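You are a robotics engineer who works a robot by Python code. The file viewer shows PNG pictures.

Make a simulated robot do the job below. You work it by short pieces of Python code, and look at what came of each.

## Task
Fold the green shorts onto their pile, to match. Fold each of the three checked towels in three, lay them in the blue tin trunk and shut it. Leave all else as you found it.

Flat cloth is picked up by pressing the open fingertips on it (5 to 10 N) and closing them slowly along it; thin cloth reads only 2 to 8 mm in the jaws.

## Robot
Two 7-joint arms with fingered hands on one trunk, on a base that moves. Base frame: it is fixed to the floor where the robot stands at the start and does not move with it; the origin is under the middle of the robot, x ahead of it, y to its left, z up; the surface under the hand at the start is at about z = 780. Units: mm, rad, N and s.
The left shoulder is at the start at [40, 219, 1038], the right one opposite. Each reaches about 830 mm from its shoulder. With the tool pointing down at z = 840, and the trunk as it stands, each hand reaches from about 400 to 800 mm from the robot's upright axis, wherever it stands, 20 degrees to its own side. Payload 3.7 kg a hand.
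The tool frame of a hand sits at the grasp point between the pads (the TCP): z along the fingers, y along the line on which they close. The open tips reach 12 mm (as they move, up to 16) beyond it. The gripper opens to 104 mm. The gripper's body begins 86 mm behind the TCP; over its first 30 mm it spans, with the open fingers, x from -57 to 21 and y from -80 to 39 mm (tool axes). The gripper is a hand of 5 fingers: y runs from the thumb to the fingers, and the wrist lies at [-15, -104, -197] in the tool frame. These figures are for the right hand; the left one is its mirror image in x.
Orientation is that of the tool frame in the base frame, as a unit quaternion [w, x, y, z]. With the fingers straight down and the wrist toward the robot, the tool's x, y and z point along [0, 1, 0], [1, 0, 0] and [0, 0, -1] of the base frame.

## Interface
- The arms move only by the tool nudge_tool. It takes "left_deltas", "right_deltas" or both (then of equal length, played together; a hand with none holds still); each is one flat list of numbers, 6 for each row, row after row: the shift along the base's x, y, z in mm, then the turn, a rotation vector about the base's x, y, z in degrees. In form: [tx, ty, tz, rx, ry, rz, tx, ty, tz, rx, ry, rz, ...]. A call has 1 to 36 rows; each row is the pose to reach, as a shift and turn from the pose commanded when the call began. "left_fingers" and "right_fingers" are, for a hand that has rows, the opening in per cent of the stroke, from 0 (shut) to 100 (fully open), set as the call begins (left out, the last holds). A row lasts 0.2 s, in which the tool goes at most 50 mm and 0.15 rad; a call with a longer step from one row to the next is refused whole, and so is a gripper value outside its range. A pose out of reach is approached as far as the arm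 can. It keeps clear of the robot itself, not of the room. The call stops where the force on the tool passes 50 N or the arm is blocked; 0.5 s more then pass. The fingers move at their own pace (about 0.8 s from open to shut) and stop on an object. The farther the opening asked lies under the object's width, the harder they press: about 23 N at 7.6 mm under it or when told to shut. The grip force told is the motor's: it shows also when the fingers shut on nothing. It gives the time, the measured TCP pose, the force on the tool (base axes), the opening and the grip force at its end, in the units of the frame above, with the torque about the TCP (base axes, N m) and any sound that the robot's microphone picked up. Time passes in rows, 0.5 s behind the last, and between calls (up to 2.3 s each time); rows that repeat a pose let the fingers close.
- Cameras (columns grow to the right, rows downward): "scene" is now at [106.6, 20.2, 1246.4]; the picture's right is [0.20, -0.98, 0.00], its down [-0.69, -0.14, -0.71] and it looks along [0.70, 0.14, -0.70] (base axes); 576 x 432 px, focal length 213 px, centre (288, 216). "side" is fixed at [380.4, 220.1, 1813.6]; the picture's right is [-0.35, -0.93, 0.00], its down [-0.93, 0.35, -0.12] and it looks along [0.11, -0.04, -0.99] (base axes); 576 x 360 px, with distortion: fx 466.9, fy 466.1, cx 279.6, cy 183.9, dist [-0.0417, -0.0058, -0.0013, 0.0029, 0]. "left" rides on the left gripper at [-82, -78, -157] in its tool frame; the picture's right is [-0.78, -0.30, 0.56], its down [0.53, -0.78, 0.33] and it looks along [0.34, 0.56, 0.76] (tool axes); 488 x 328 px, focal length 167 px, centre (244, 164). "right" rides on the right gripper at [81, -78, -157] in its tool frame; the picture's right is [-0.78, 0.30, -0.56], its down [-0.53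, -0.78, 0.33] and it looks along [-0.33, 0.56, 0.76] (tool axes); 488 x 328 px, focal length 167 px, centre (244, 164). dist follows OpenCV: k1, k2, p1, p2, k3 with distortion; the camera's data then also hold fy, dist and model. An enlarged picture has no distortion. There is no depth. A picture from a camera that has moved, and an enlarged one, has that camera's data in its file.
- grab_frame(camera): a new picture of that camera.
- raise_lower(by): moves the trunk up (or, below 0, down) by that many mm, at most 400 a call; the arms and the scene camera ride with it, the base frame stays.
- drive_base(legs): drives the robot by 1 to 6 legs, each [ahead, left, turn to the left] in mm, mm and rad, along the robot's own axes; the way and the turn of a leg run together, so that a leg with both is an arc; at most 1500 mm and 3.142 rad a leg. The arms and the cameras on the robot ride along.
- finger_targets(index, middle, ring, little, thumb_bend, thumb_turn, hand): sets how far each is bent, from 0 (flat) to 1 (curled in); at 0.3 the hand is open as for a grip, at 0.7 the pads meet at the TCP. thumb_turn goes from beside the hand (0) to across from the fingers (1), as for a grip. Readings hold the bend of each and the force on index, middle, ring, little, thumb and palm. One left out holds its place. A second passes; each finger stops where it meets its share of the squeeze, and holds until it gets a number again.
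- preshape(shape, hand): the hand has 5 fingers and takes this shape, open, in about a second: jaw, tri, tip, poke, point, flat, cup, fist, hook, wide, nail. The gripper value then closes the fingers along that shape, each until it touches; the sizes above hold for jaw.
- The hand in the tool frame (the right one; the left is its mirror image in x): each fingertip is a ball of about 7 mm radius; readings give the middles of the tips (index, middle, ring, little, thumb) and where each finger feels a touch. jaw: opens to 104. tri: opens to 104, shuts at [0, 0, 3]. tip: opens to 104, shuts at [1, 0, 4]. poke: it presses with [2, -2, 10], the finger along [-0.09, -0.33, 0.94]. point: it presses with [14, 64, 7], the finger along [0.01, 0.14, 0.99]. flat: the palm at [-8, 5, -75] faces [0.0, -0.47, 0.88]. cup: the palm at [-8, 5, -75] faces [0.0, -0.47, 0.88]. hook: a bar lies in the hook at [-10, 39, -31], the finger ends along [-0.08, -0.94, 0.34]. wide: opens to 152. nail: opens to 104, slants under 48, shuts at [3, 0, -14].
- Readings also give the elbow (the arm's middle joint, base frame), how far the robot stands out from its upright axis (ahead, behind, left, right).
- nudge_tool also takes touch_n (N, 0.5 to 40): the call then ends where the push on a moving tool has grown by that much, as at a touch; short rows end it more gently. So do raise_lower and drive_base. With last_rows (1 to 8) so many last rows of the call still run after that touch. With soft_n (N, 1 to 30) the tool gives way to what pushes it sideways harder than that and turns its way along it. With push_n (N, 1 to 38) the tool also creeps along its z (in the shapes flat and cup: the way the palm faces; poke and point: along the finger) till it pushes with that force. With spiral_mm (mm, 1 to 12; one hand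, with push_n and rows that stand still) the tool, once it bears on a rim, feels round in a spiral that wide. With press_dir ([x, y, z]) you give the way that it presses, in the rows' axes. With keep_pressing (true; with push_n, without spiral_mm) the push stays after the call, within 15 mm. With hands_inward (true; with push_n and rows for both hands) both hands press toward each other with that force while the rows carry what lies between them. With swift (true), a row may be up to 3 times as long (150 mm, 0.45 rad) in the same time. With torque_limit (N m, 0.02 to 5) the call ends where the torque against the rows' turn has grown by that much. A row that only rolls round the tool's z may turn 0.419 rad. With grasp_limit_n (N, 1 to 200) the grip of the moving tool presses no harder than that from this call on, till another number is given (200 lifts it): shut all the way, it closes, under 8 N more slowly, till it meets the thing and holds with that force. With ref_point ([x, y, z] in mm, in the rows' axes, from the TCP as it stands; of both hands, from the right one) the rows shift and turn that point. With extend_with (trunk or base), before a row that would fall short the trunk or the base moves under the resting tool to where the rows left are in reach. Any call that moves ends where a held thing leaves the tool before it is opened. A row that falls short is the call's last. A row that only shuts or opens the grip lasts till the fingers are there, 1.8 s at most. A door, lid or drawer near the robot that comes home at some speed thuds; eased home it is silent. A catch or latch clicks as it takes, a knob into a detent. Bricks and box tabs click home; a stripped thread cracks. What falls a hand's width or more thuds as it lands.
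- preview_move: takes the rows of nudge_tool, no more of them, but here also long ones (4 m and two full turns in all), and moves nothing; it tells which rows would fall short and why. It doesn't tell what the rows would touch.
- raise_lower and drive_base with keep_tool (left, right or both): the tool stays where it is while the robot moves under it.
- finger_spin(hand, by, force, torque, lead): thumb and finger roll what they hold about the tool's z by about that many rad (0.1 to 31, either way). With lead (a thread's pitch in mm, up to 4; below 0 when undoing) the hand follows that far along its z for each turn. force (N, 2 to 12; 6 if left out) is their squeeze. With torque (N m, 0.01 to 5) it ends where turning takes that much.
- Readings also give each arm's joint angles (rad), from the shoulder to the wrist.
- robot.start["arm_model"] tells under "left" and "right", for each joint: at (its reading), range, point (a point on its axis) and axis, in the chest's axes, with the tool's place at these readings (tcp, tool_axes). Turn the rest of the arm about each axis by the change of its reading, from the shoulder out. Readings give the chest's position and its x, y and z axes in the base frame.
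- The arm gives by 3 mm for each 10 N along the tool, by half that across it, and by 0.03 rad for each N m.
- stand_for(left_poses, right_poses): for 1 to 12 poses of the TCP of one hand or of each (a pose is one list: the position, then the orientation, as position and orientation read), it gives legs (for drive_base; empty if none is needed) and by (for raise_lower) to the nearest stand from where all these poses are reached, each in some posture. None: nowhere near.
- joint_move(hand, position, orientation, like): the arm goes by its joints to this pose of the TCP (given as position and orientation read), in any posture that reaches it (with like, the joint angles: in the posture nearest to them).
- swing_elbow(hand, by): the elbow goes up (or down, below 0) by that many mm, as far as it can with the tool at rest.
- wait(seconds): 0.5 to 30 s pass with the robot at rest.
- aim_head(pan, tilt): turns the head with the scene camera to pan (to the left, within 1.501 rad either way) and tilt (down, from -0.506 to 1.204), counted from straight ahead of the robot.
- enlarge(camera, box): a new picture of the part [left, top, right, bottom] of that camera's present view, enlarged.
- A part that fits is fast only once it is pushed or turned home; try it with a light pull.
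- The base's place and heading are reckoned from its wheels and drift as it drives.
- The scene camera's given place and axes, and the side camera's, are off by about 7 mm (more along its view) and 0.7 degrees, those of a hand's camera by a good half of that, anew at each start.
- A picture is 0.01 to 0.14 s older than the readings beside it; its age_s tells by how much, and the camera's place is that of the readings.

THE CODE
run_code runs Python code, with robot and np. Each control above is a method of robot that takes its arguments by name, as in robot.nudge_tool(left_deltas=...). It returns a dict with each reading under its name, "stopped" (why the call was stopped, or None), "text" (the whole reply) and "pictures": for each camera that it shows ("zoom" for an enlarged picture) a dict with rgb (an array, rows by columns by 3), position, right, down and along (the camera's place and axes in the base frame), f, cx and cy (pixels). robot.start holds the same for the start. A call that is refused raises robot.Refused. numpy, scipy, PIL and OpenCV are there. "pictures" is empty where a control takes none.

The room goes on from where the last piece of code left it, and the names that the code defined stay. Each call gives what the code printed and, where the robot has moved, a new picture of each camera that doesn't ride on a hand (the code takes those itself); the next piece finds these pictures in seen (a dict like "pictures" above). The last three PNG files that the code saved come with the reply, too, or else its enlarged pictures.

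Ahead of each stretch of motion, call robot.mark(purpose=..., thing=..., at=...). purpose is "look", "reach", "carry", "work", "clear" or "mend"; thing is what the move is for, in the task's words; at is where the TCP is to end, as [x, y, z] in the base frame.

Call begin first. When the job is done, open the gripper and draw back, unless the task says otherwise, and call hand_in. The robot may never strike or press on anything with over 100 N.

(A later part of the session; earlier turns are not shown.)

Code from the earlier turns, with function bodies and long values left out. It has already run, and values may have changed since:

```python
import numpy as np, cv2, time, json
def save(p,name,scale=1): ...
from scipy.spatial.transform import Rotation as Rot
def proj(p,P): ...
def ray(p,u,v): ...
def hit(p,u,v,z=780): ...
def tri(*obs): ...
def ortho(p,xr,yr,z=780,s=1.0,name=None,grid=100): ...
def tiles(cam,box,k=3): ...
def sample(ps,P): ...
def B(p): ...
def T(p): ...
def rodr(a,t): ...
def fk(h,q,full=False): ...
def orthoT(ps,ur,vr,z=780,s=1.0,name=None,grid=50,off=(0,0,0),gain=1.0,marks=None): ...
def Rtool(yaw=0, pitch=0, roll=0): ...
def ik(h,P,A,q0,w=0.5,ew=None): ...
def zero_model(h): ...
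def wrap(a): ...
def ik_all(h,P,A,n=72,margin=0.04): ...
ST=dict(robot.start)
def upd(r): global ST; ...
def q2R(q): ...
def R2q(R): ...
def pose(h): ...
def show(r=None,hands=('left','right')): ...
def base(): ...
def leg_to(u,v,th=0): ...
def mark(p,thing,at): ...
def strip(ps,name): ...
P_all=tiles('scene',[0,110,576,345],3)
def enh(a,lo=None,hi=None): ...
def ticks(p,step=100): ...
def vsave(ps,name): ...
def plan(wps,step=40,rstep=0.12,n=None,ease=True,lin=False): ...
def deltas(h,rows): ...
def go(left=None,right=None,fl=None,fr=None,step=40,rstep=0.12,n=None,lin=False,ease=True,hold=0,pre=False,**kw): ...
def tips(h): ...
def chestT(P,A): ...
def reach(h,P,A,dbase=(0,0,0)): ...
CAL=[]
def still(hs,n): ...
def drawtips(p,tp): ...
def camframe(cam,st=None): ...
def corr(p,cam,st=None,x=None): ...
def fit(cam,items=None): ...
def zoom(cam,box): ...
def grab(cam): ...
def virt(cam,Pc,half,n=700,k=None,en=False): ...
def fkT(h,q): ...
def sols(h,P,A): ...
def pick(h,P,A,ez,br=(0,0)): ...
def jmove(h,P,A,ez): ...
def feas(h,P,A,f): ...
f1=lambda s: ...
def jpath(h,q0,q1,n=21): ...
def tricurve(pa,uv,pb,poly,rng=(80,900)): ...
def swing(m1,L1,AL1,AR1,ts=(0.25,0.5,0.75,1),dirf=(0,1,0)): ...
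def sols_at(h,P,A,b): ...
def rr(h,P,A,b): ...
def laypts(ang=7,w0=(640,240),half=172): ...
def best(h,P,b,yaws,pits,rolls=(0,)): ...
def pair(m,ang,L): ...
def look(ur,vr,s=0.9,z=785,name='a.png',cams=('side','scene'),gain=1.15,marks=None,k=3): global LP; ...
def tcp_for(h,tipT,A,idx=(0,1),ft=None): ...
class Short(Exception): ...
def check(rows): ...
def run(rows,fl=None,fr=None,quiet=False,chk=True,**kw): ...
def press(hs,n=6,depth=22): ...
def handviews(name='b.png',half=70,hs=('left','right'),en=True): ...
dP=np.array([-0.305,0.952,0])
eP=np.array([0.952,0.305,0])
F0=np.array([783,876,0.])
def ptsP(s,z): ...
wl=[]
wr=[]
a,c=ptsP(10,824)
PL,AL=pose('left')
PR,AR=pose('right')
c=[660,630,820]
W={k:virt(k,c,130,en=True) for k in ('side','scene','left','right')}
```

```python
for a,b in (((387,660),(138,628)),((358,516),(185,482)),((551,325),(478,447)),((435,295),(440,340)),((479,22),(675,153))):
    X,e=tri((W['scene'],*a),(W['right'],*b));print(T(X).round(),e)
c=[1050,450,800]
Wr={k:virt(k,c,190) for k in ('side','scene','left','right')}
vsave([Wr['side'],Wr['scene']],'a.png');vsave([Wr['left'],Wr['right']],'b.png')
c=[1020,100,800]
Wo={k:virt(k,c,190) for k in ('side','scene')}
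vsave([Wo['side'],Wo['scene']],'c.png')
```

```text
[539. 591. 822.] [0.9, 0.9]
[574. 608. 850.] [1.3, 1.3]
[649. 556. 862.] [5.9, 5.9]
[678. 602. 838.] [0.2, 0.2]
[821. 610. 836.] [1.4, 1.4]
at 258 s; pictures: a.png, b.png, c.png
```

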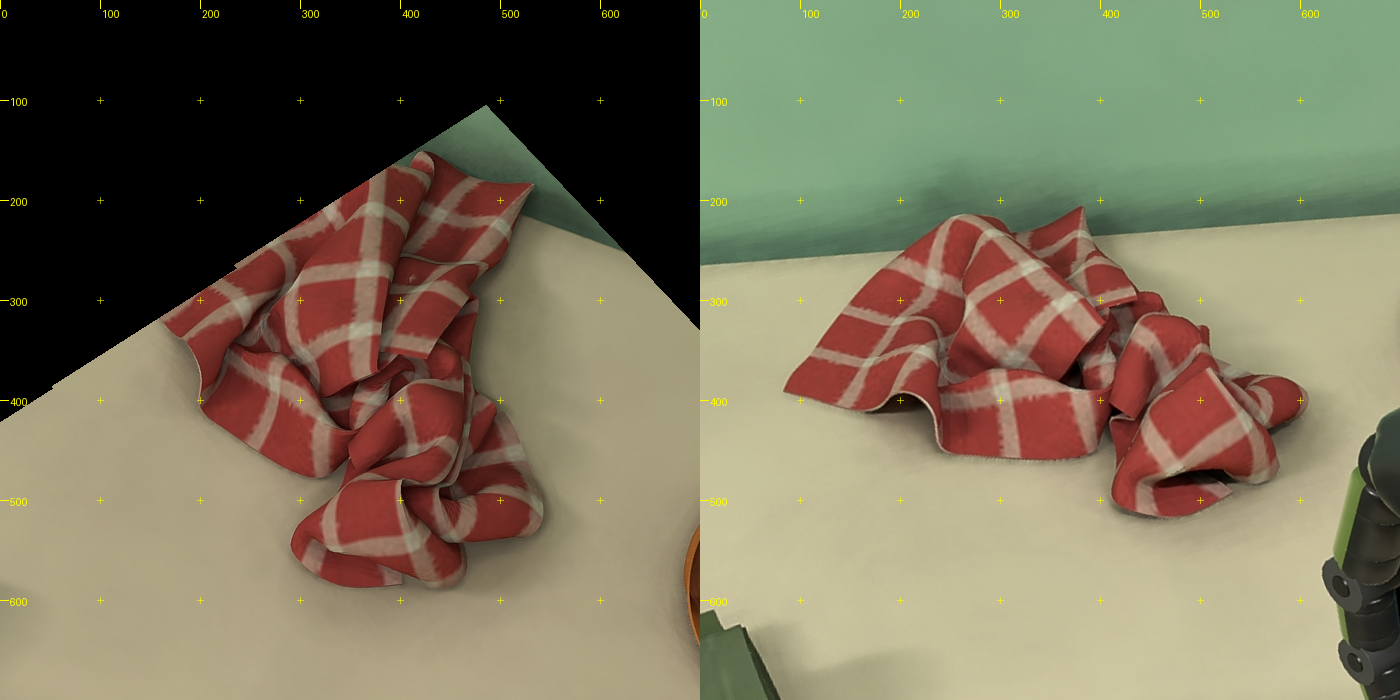

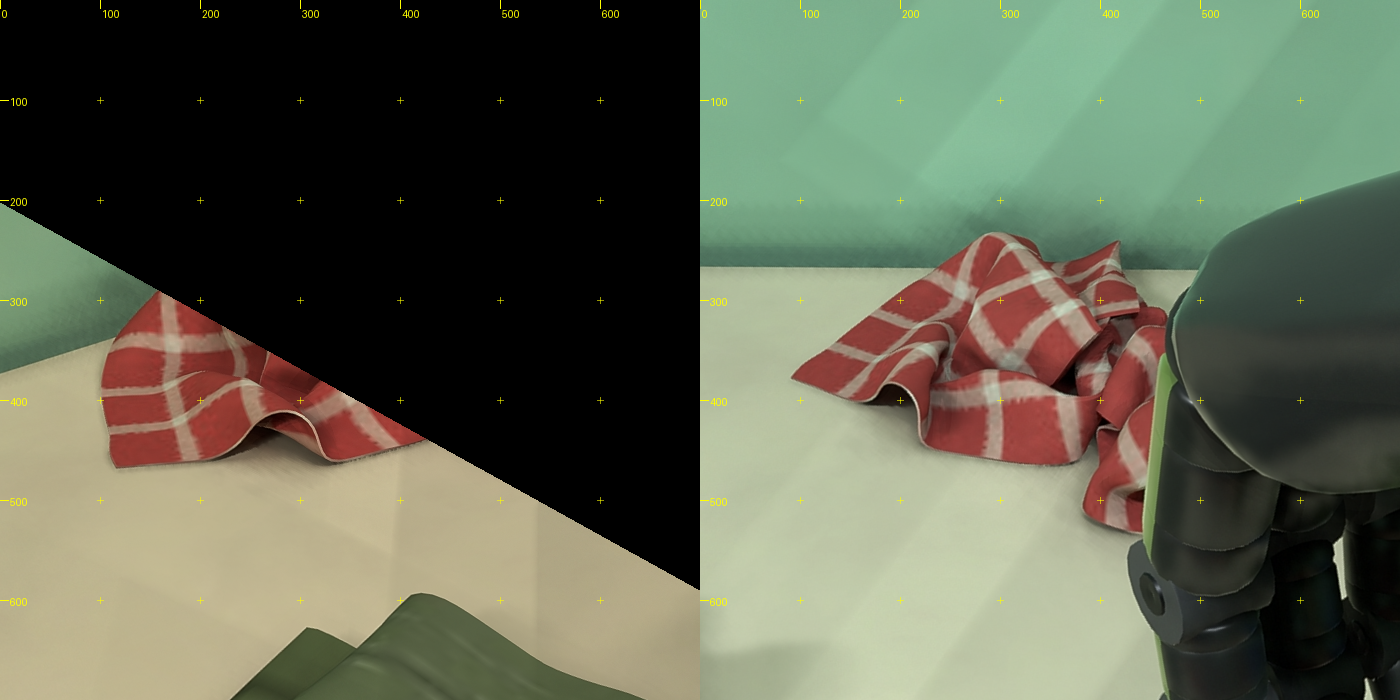

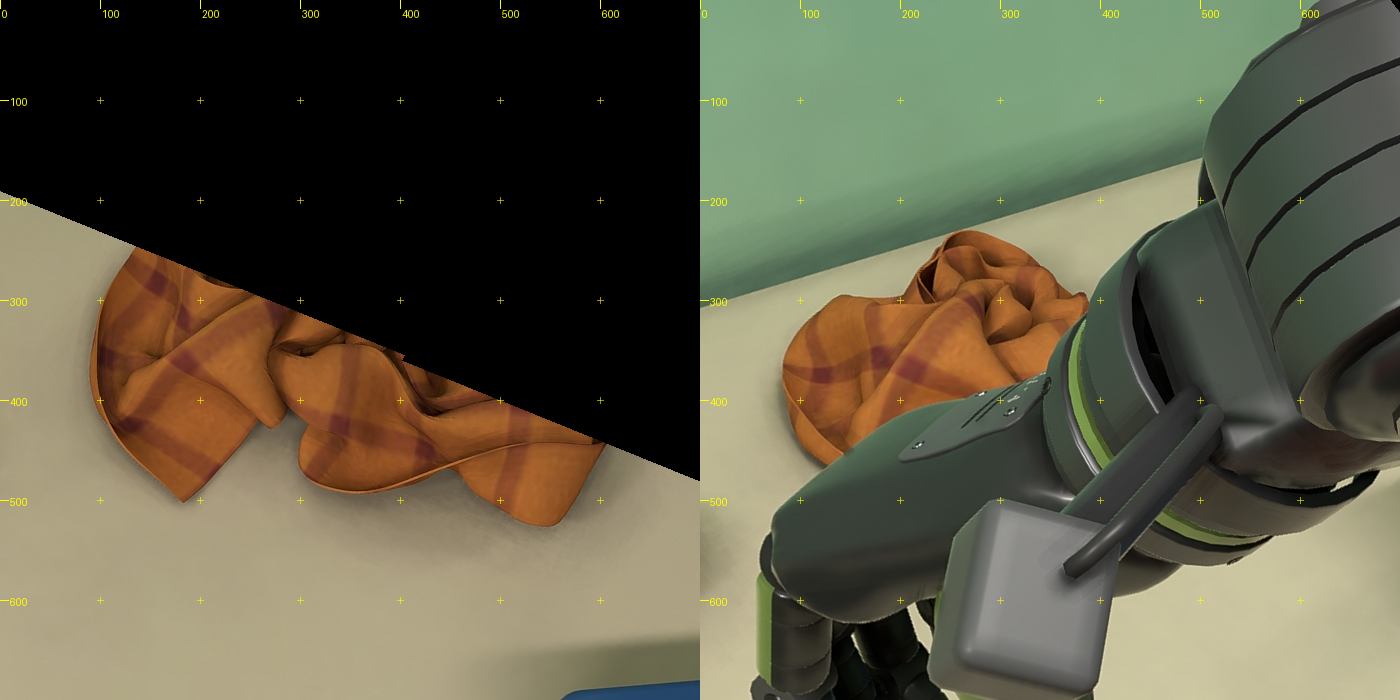

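```python
mark('reach','purple checked towel',[950,-300,850])
r=upd(robot.drive_base(legs=[leg_to(210,-80,0)]));show(r);print(base())
c=[1020,-350,800]
Wp={k:virt(k,c,190) for k in ('scene','right')}
vsave([Wp['scene'],Wp['right']],'a.png')
look((380,1250),(-650,250),s=0.8,z=781,cams=('scene','side'),name='b.png')
```

```text
left T [686.9 292.1 979.4] z [ 0.08 -0.03 -1.  ] y [ 0.95 -0.3   0.08] F [ 0.1 -0.2  0.3] w 26.4 gf 0.1 ff [0.0, 0.0, 0.0, 0.0, 0.1, 0.0] el [ 308.  449. 1134.] q [ 1.02  1.46 -0.91  1.94  1.44 -0.97  0.18]
right T [ 594.7 -263.4  991.5] z [-0. -0. -1.] y [ 0.95  0.3  -0.  ] F [-0.5 -1.1 -0.1] w 24.1 gf 0.0 ff [0.0, 0.0, 0.0, 0.0, 0.1, 0.1] el [ 402. -583. 1141.] q [ 1.47  1.14 -1.28  2.45  1.15 -1.38  1.01]
(array([214.7, -84.2]), 0.0, 1148.2)
at 262 s; pictures: scene, side, a.png, b.png
```

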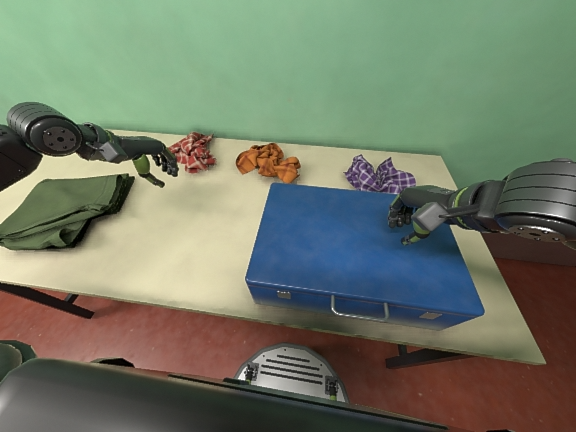

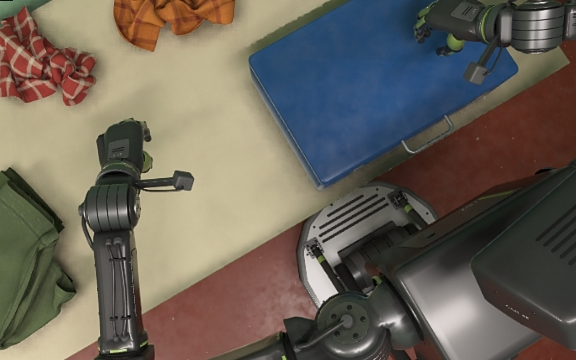

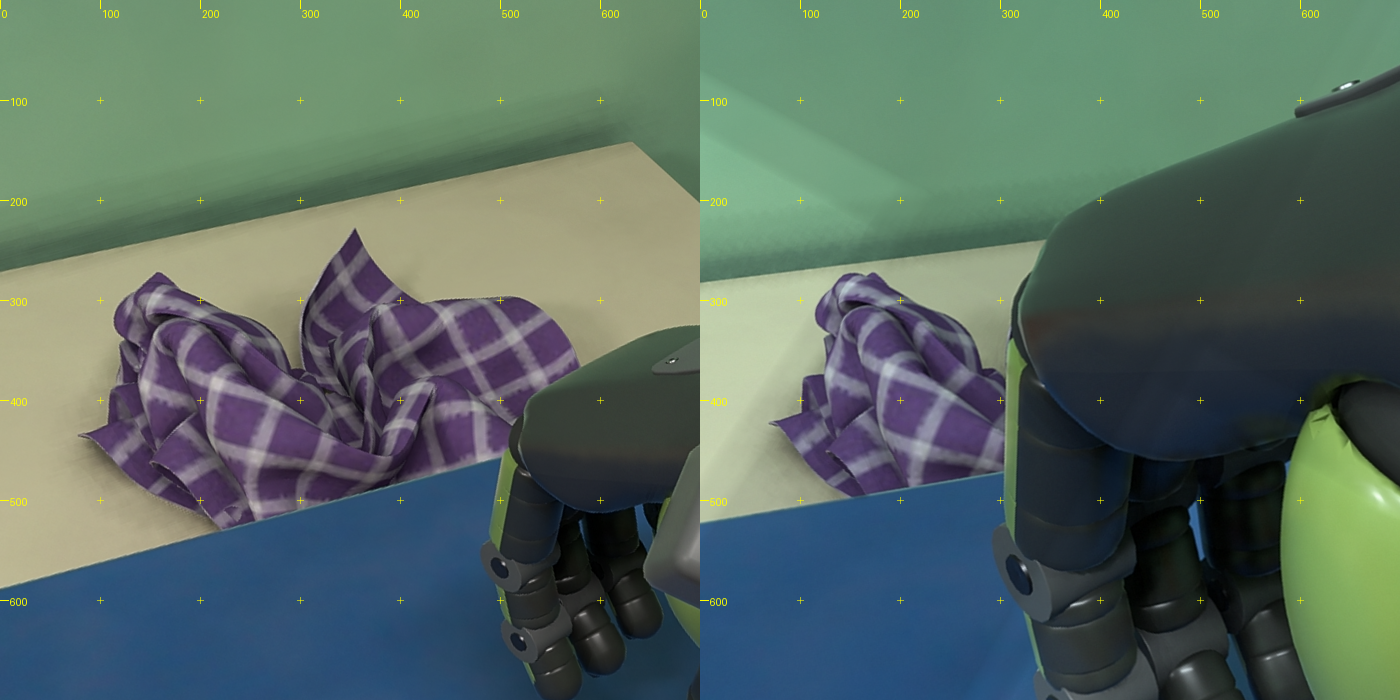

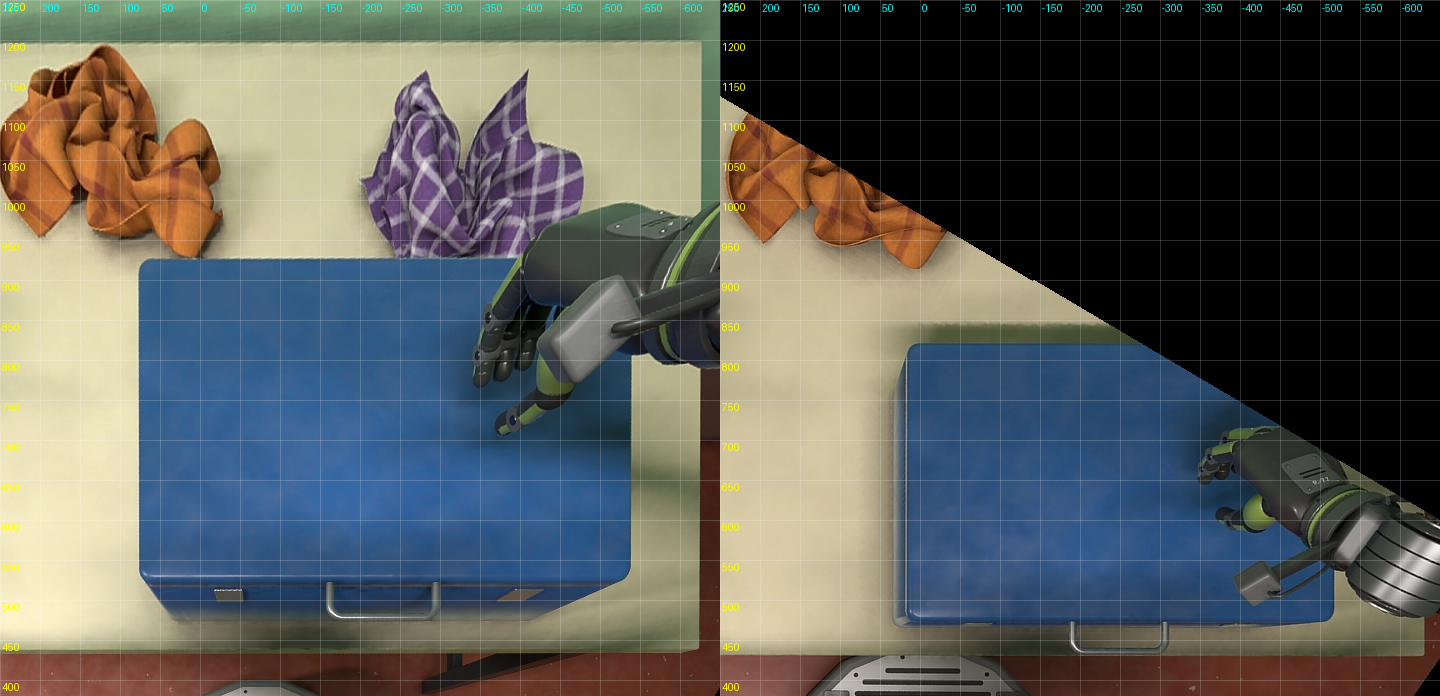

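```python
X,e=tri((Wp['scene'],80,435),(Wp['right'],70,421));print(T(X).round(),e)
Pa=[corr(p,'scene',CAL[1][4]) for p in P_all]
def virt_from(ps,Pc,half,n=700):
    o=np.asarray(ps[0]['position']);d=B(Pc)-o;L=np.linalg.norm(d);al=d/L
    up=np.array([0,0,1.]) if abs(al[2])<0.93 else B([1,0,0])
    rt=np.cross(al,up);rt/=np.linalg.norm(rt);dn=np.cross(al,rt);f=n/2*L/half
    g=(np.arange(n)+.5-n/2)/f;X,Y=np.meshgrid(g,g);P=o+100*(al+X[...,None]*rt+Y[...,None]*dn)
    return dict(position=o,right=rt,down=dn,along=al,f=f,cx=n/2,cy=n/2,rgb=sample(ps,P))
c=[1010,-260,800]
Wq={'old':virt_from(Pa,c,110),'scene':virt('scene',c,110),'right':virt('right',c,110),'left':virt('left',c,110)}
vsave([Wq['old'],Wq['scene']],'a.png');vsave([Wq['right'],Wq['left']],'b.png')
look((400,820),(-480,80),s=1.2,z=933,cams=('scene','side'),name='c.png')
```

```text
[1025. -199.  780.] [1.8, 1.8]
at 262 s; pictures: a.png, b.png, c.png
```

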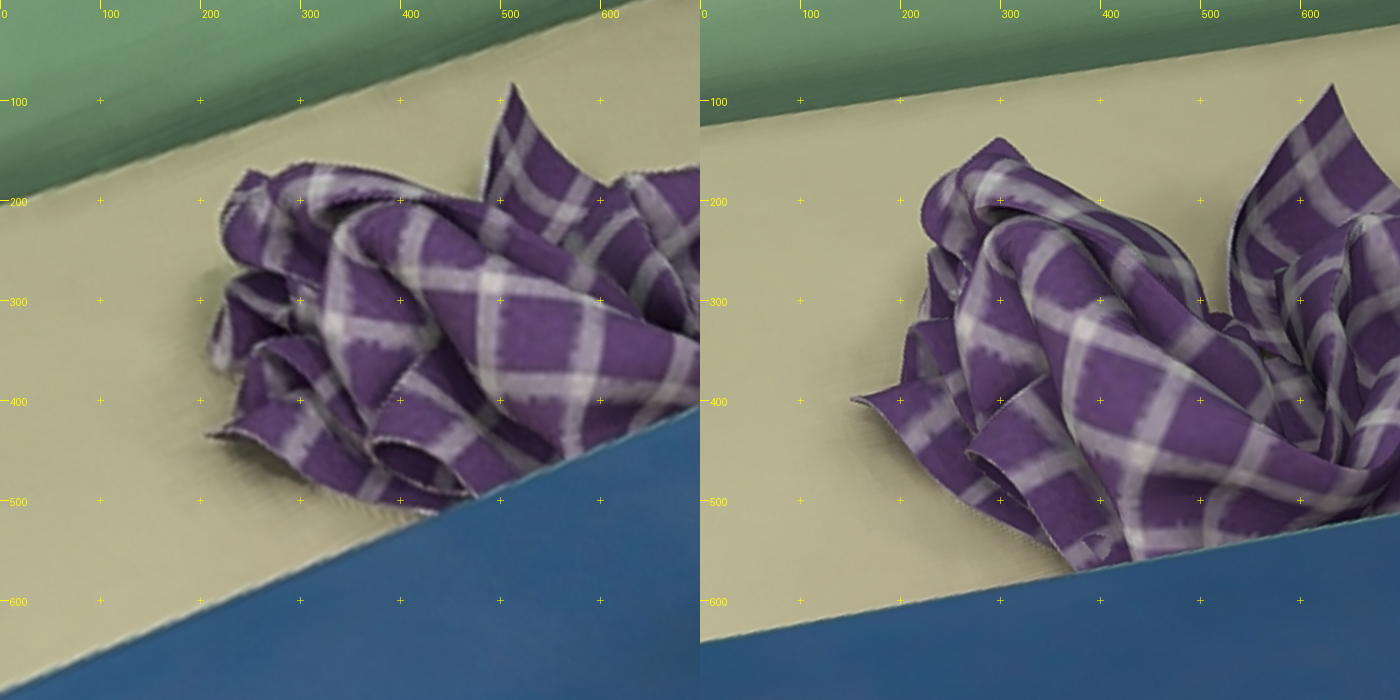

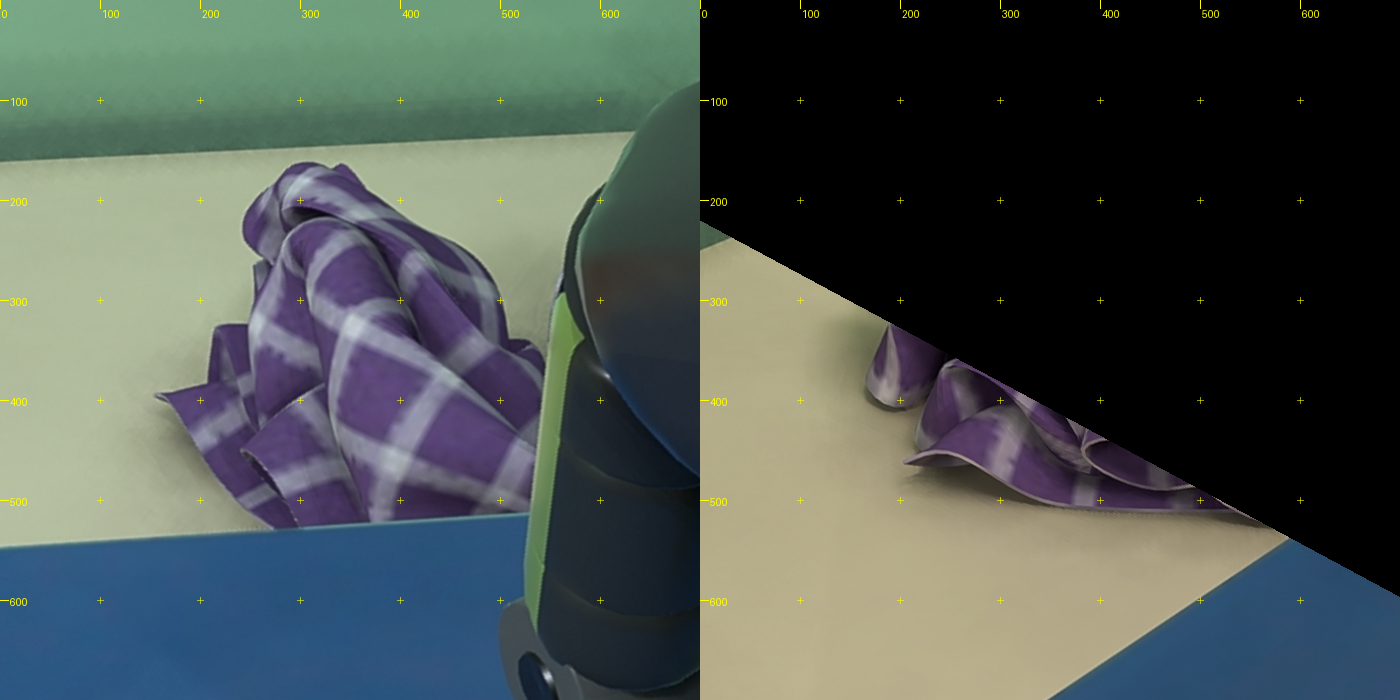

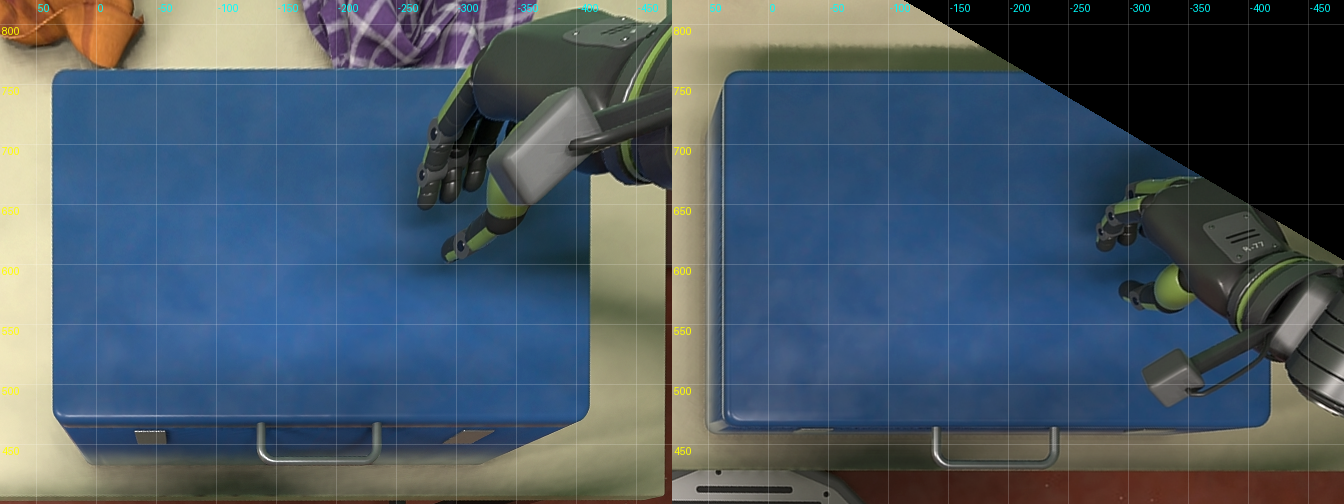

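```python
for o in (((150,399),(154,395),(203,462)),((208,452),(200,447),(300,478)),((275,508),(250,510),(383,508)),((268,455),(241,453),(383,447))):
    X,e=tri(*[(Wq[c],*p) for c,p in zip(('scene','right','left'),o)]);print(T(X).round(),e)
def armpts(h,q,b):
    Rz=Rot.from_euler('z',b[2],degrees=True).as_matrix(); o=np.array([b[0],b[1],b[3]],float);P,A,pts=fk(h,q,True);return pts@Rz.T+o
for ub in (215,250,275):
  for zc in (1148,1100):
    for p in (0,8,15):
        b=(ub,-20,0,zc);A=Rtool(15,p);so=sols_at('right',[985,-222,795],A,b)
        if so:
            s=max(so,key=lambda s:s[1][2]-0.5*abs(s[1][2]-1050));pts=armpts('right',s[0],b);W_,E_=pts[5],pts[3];zl=W_[2]+(E_[2]-W_[2])*(W_[0]-762)/(W_[0]-E_[0])
            print(ub,zc,p,len(so),'q4',s[0][3].round(2),'wrist',W_.round(),'elbow z',round(min(s[1][2] for s in so)),round(max(s[1][2] for s in so)))
```

```text
[1016. -197.  785.] [3.2, 1.8, 1.5]
[ 988. -210.  784.] [2.8, 1.8, 1.0]
[ 967. -225.  775.] [2.3, 1.8, 0.6]
[ 966. -223.  797.] [2.4, 1.6, 0.8]
215 1100 15 21 q4 0.41 wrist [ 843. -275.  960.] elbow z 985 1054
250 1148 8 20 q4 0.53 wrist [ 863. -269.  977.] elbow z 1000 1098
250 1148 15 22 q4 0.72 wrist [ 843. -275.  960.] elbow z 966 1106
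250 1100 0 18 q4 0.32 wrist [ 888. -263.  994.] elbow z 1016 1063
250 1100 8 20 q4 0.7 wrist [ 863. -270.  977.] elbow z 952 1091
250 1100 15 20 q4 0.86 wrist [ 843. -275.  960.] elbow z 921 1097
275 1148 0 19 q4 0.6 wrist [ 888. -263.  994.] elbow z 999 1112
275 1148 8 20 q4 0.82 wrist [ 863. -269.  977.] elbow z 959 1124
275 1148 15 19 q4 0.94 wrist [ 843. -275.  960.] elbow z 936 1126
275 1100 0 19 q4 0.73 wrist [ 888. -263.  994.] elbow z 955 1103
275 1100 8 19 q4 0.94 wrist [ 863. -270.  977.] elbow z 919 1113
275 1100 15 18 q4 1.05 wrist [ 843. -275.  960.] elbow z 895 1114
at 262 s; pictures: none, as the robot has not moved
```

```python
r=upd(robot.drive_base(legs=[leg_to(262,-35,0)]));print(r['stopped'],base())
A=Rtool(25,4,-10)
w=[([850,-212,995],Rtool(22,4,-3)),([955,-212,950],A),([981,-212,850],A)]
mark('reach','purple checked towel',[981,-212,795])
r=go(right=w,fr=34,step=35);print(fkT('right',ST['right_joint angles'])[2].round(),base())
c=[985,-212,795]
Wq={k:virt(k,c,80) for k in ('right','scene','left')}
vsave([drawtips(Wq[k],tips('right')) for k in ('right','scene')],'a.png');vsave([drawtips(Wq['left'],tips('right'))],'b.png')
```

```text
None (array([265.2, -36.9]), 0.001, 1148.3)
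right T [ 979.3 -214.2  850.6] z [ 0.14 -0.13 -0.98] y [0.9  0.44 0.07] F [ 0.5 -0.1 -0.1] w 33.8 gf 0.1 ff [0.0, 0.0, 0.0, 0.0, 0.0, 0.0] el [ 594. -360. 1073.] q [ 1.29  0.4  -1.36  0.88  1.1  -0.77  0.05]
[[ 307. -185. 1149.]
 [ 307. -253. 1148.]
 [ 391. -291. 1124.]
 [ 596. -361. 1070.]
 [ 687. -337. 1057.]
 [ 865. -249. 1040.]
 [ 901. -240.  999.]] (array([265.2, -37. ]), 0.001, 1148.2)
at 267 s; pictures: scene, side, a.png, b.png
```

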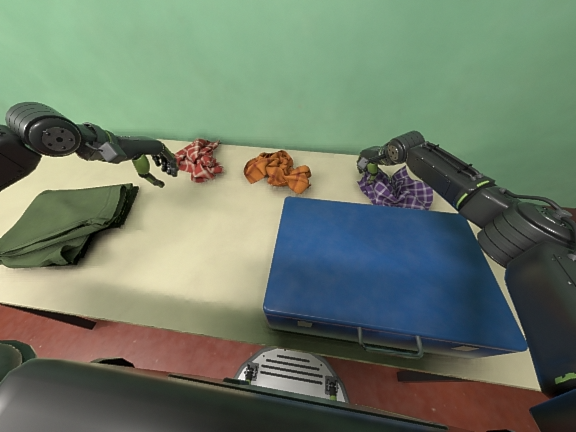

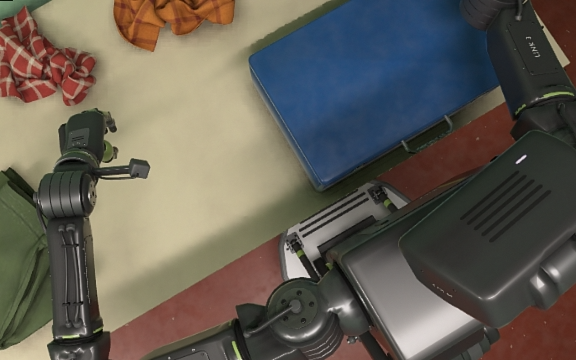

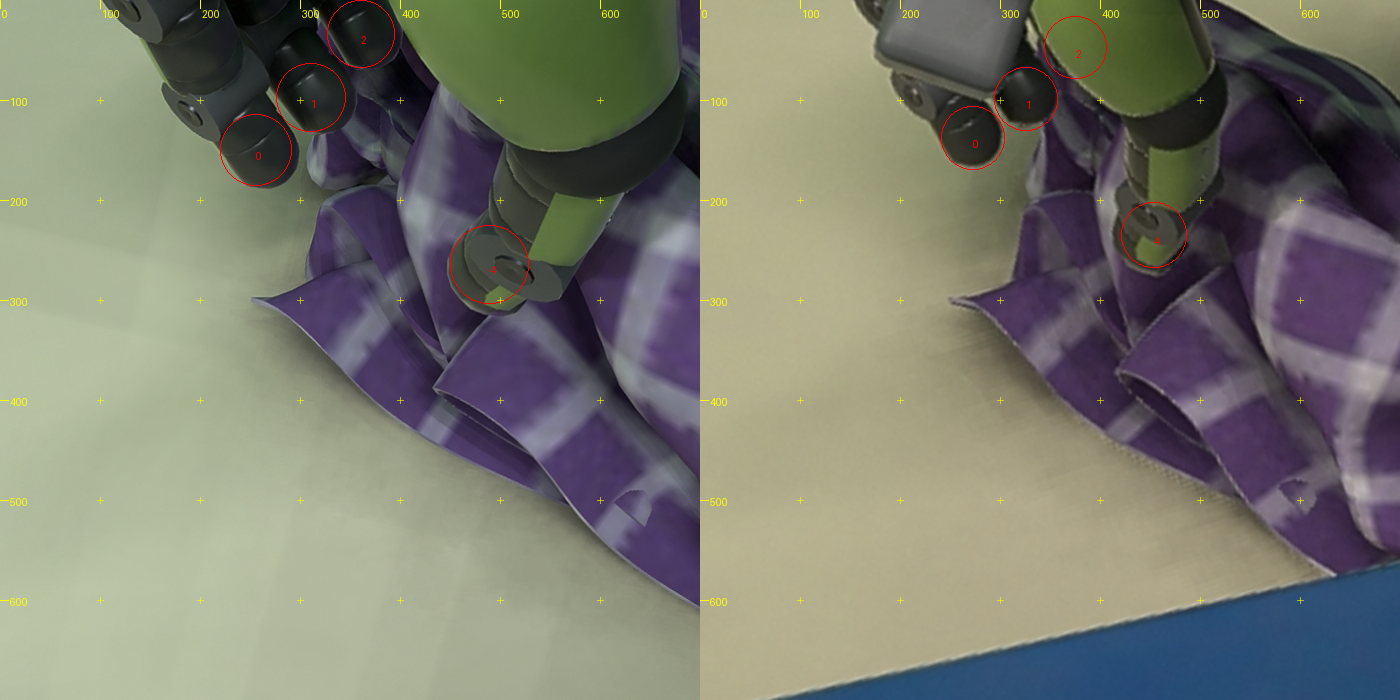

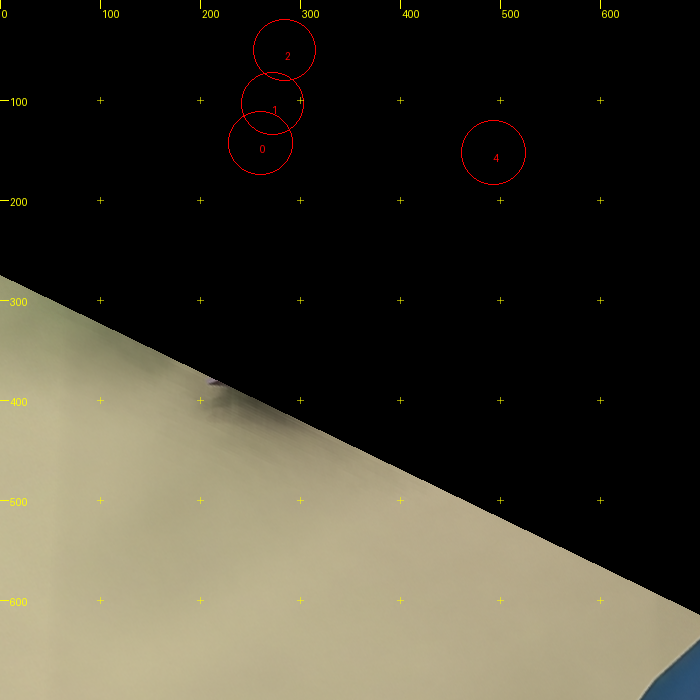

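```python
X,e=tri((Wq['right'],250,298),(Wq['scene'],247,300),(Wq['left'],208,382));print(T(X).round(),e)
for uv,z in (((250,298),793),((340,368),790),((430,440),783),((560,497),783),((375,262),800),((433,388),803)): print(uv,T(hit(Wq['right'],*uv,z)).round())
```

```text
[1017. -198.  785.] [0.8, 2.6, 2.4]
(250, 298) [1010. -197.  793.]
(340, 368) [ 985. -209.  790.]
(430, 440) [ 962. -222.  783.]
(560, 497) [ 938. -242.  783.]
(375, 262) [1003. -226.  800.]
(433, 388) [ 963. -222.  803.]
at 267 s; pictures: none, as the robot has not moved
```

```python
A=Rtool(25,1,-10)
r=go(right=[([986,-221,803],A)],step=18,quiet=True)
r=run(still(['right'],6),push_n=7,chk=False);print(tips('right').round())
v1=virt('right',pose('right')[0],60)
r=run(still(['right'],8),fr=0,push_n=7,chk=False);print(ST['right_fingertips'])
v2=virt('right',pose('right')[0],60)
P,A=pose('right');mark('carry','purple checked towel',P+[0,10,60])
r=go(right=[(P+[-3,12,55],A)],step=15)
vsave([v1,v2],'a.png');vsave([virt('right',pose('right')[0],80),virt('scene',pose('right')[0],120)],'b.png')
```

```text
right T [ 986.9 -219.6  794.5] z [ 0.09 -0.15 -0.98] y [0.91 0.42 0.02] F [0.  0.8 6.2] w 35.1 gf 0.0 ff [0.0, 0.1, 0.0, 0.0, 0.1, 0.0] el [ 600. -314. 1050.] q [ 1.24  0.25 -1.32  0.55  1.18 -0.7  -0.17]
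[[1007. -204.  791.]
 [1015. -219.  793.]
 [1022. -233.  799.]
 [1029. -245.  814.]
 [ 964. -231.  791.]]
right T [ 989.6 -220.6  792.6] z [ 0.09 -0.15 -0.98] y [0.91 0.42 0.02] F [-1.   1.3  5.4] w 0.1 gf 22.7 ff [0.1, 0.0, 0.0, 0.0, 0.0, 0.0] el [ 601. -315. 1053.] q [ 1.24  0.25 -1.31  0.55  1.19 -0.7  -0.17]
[[5.9, -1.3, 3.5], [-12.5, 2.0, 2.4], [-27.5, 0.1, 0.4], [-42.1, 1.6, -10.9], [-0.8, -6.9, 0.5]]
right T [ 985.5 -208.   845.1] z [ 0.09 -0.15 -0.98] y [0.91 0.42 0.02] F [-0.3 -0.2 -1.4] w 0.1 gf 22.7 ff [0.0, 0.1, 0.0, 0.0, 0.1, 0.0] el [ 602. -337. 1073.] q [ 1.3   0.32 -1.32  0.74  1.12 -0.82 -0.02]
at 274 s; pictures: scene, side, a.png, b.png
```

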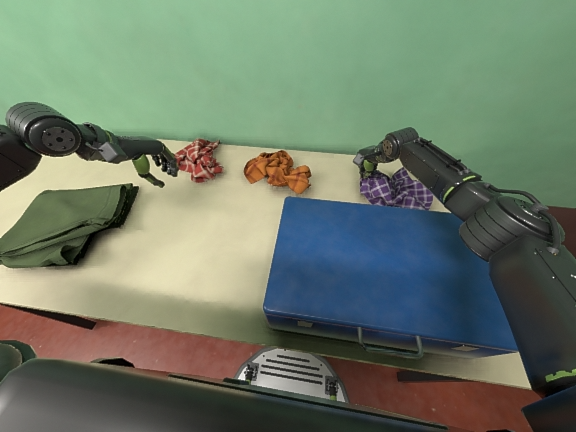

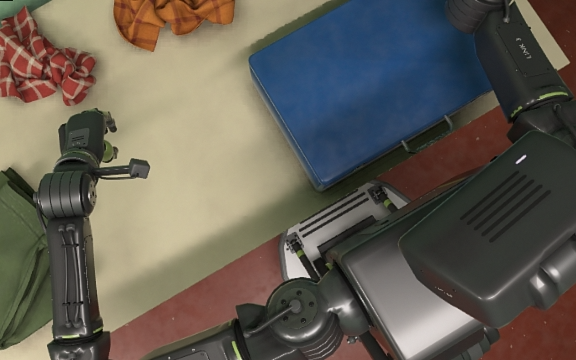

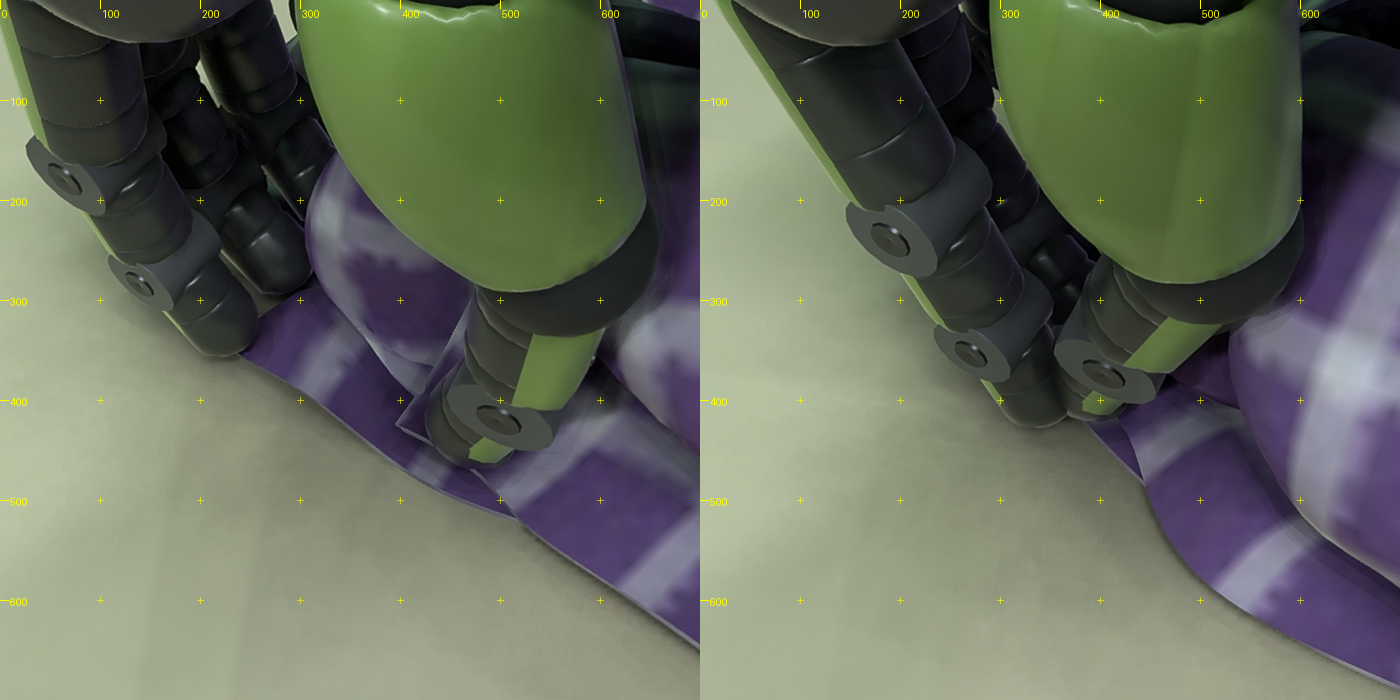

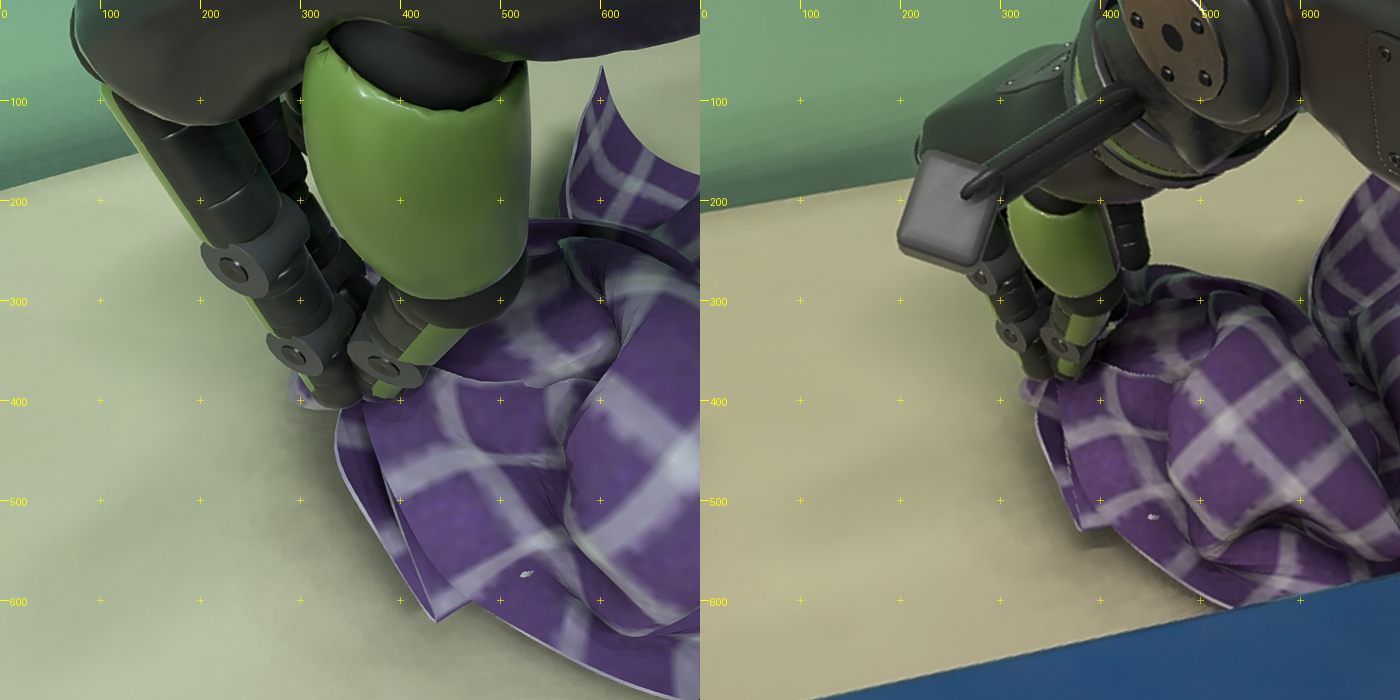

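```python
w=[([965,-205,1000],Rtool(25,12,-5)),([900,-180,1250],Rtool(28,32,0)),([790,-110,1450],Rtool(35,52,0))]
mark('carry','purple checked towel',w[-1][0])
r=go(right=w,step=36)
vsave([virt('scene',[790,-110,1150],330),virt('right',[790,-110,1330],200)],'a.png')
```

```text
right T [ 790.  -111.8 1450.4] z [ 0.64  0.45 -0.62] y [0.51 0.36 0.78] F [-0.9 -0.1 -1.3] w 0.1 gf 23.3 ff [0.1, 0.0, 0.0, 0.0, 0.2, 0.1] el [ 549. -422. 1264.] q [ 1.96  0.61 -0.88  1.55  1.24 -1.06  0.48]
at 281 s; pictures: scene, side, a.png
```

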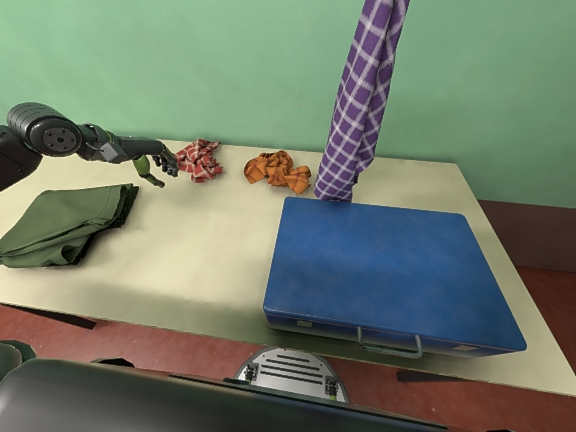

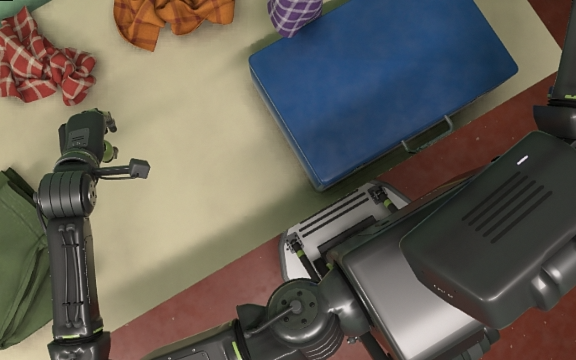

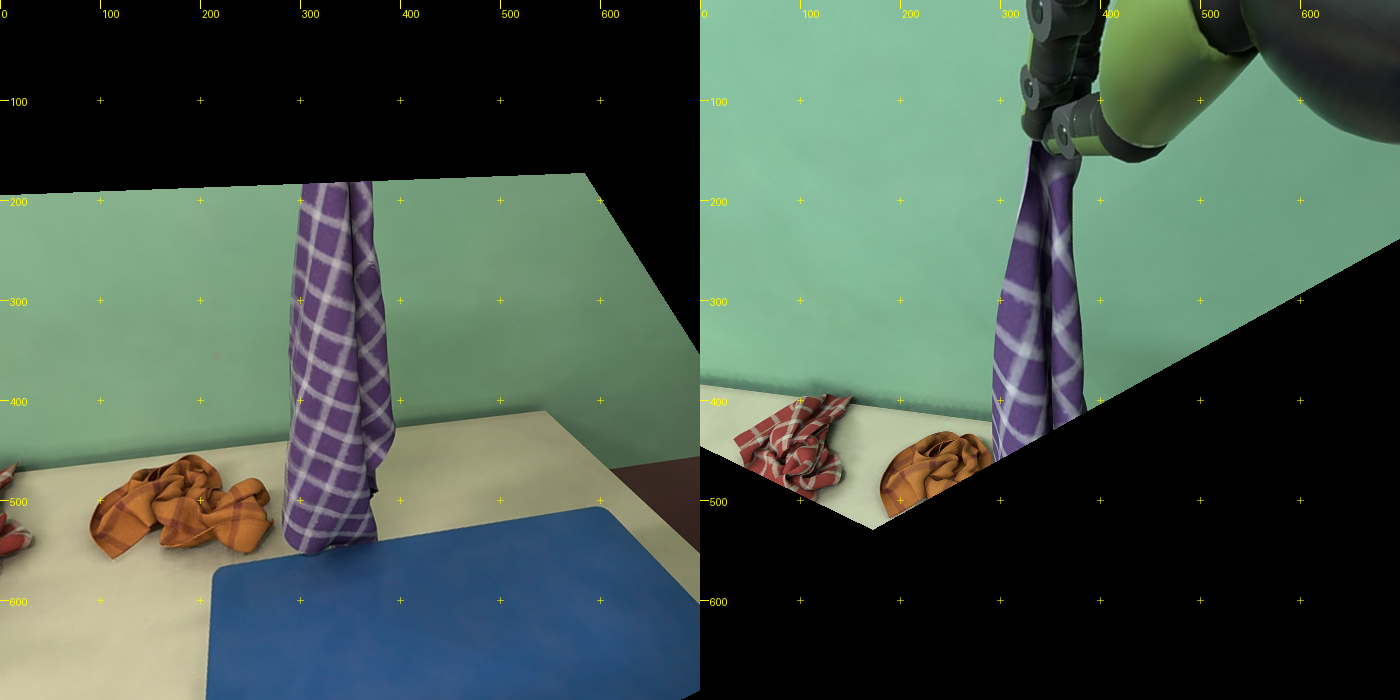

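```python
mark('carry','purple checked towel',[665,265,1450])
r=upd(robot.drive_base(legs=[leg_to(140,330,0)]));show(r);print(base())
upd(robot.wait(seconds=1))
P=pose('right')[0];c=P-[0,0,360]
W={k:virt(k,c,260) for k in ('scene','side','left','right')}
vsave([W['scene'],W['side']],'a.png');vsave([W['left'],virt('right',P-[0,0,50],90)],'b.png')
```

```text
left T [615.6 701.9 981. ] z [ 0.08 -0.03 -1.  ] y [ 0.95 -0.3   0.08] F [-0.1  0.2 -1.2] w 26.4 gf 0.0 ff [0.0, 0.0, 0.0, 0.0, 0.1, 0.0] el [ 233.  859. 1135.] q [ 1.02  1.46 -0.91  1.94  1.44 -0.97  0.18]
right T [ 669.5  251.6 1451.2] z [ 0.65  0.45 -0.62] y [0.5  0.36 0.79] F [-0.7  0.1 -0.5] w 0.1 gf 23.1 ff [0.0, 0.0, 0.0, 0.1, 0.0, 0.0] el [ 427.  -58. 1263.] q [ 1.96  0.61 -0.88  1.56  1.24 -1.05  0.49]
(array([142. , 325.6]), -0.001, 1149.3)
at 292 s; pictures: scene, side, a.png, b.png
```

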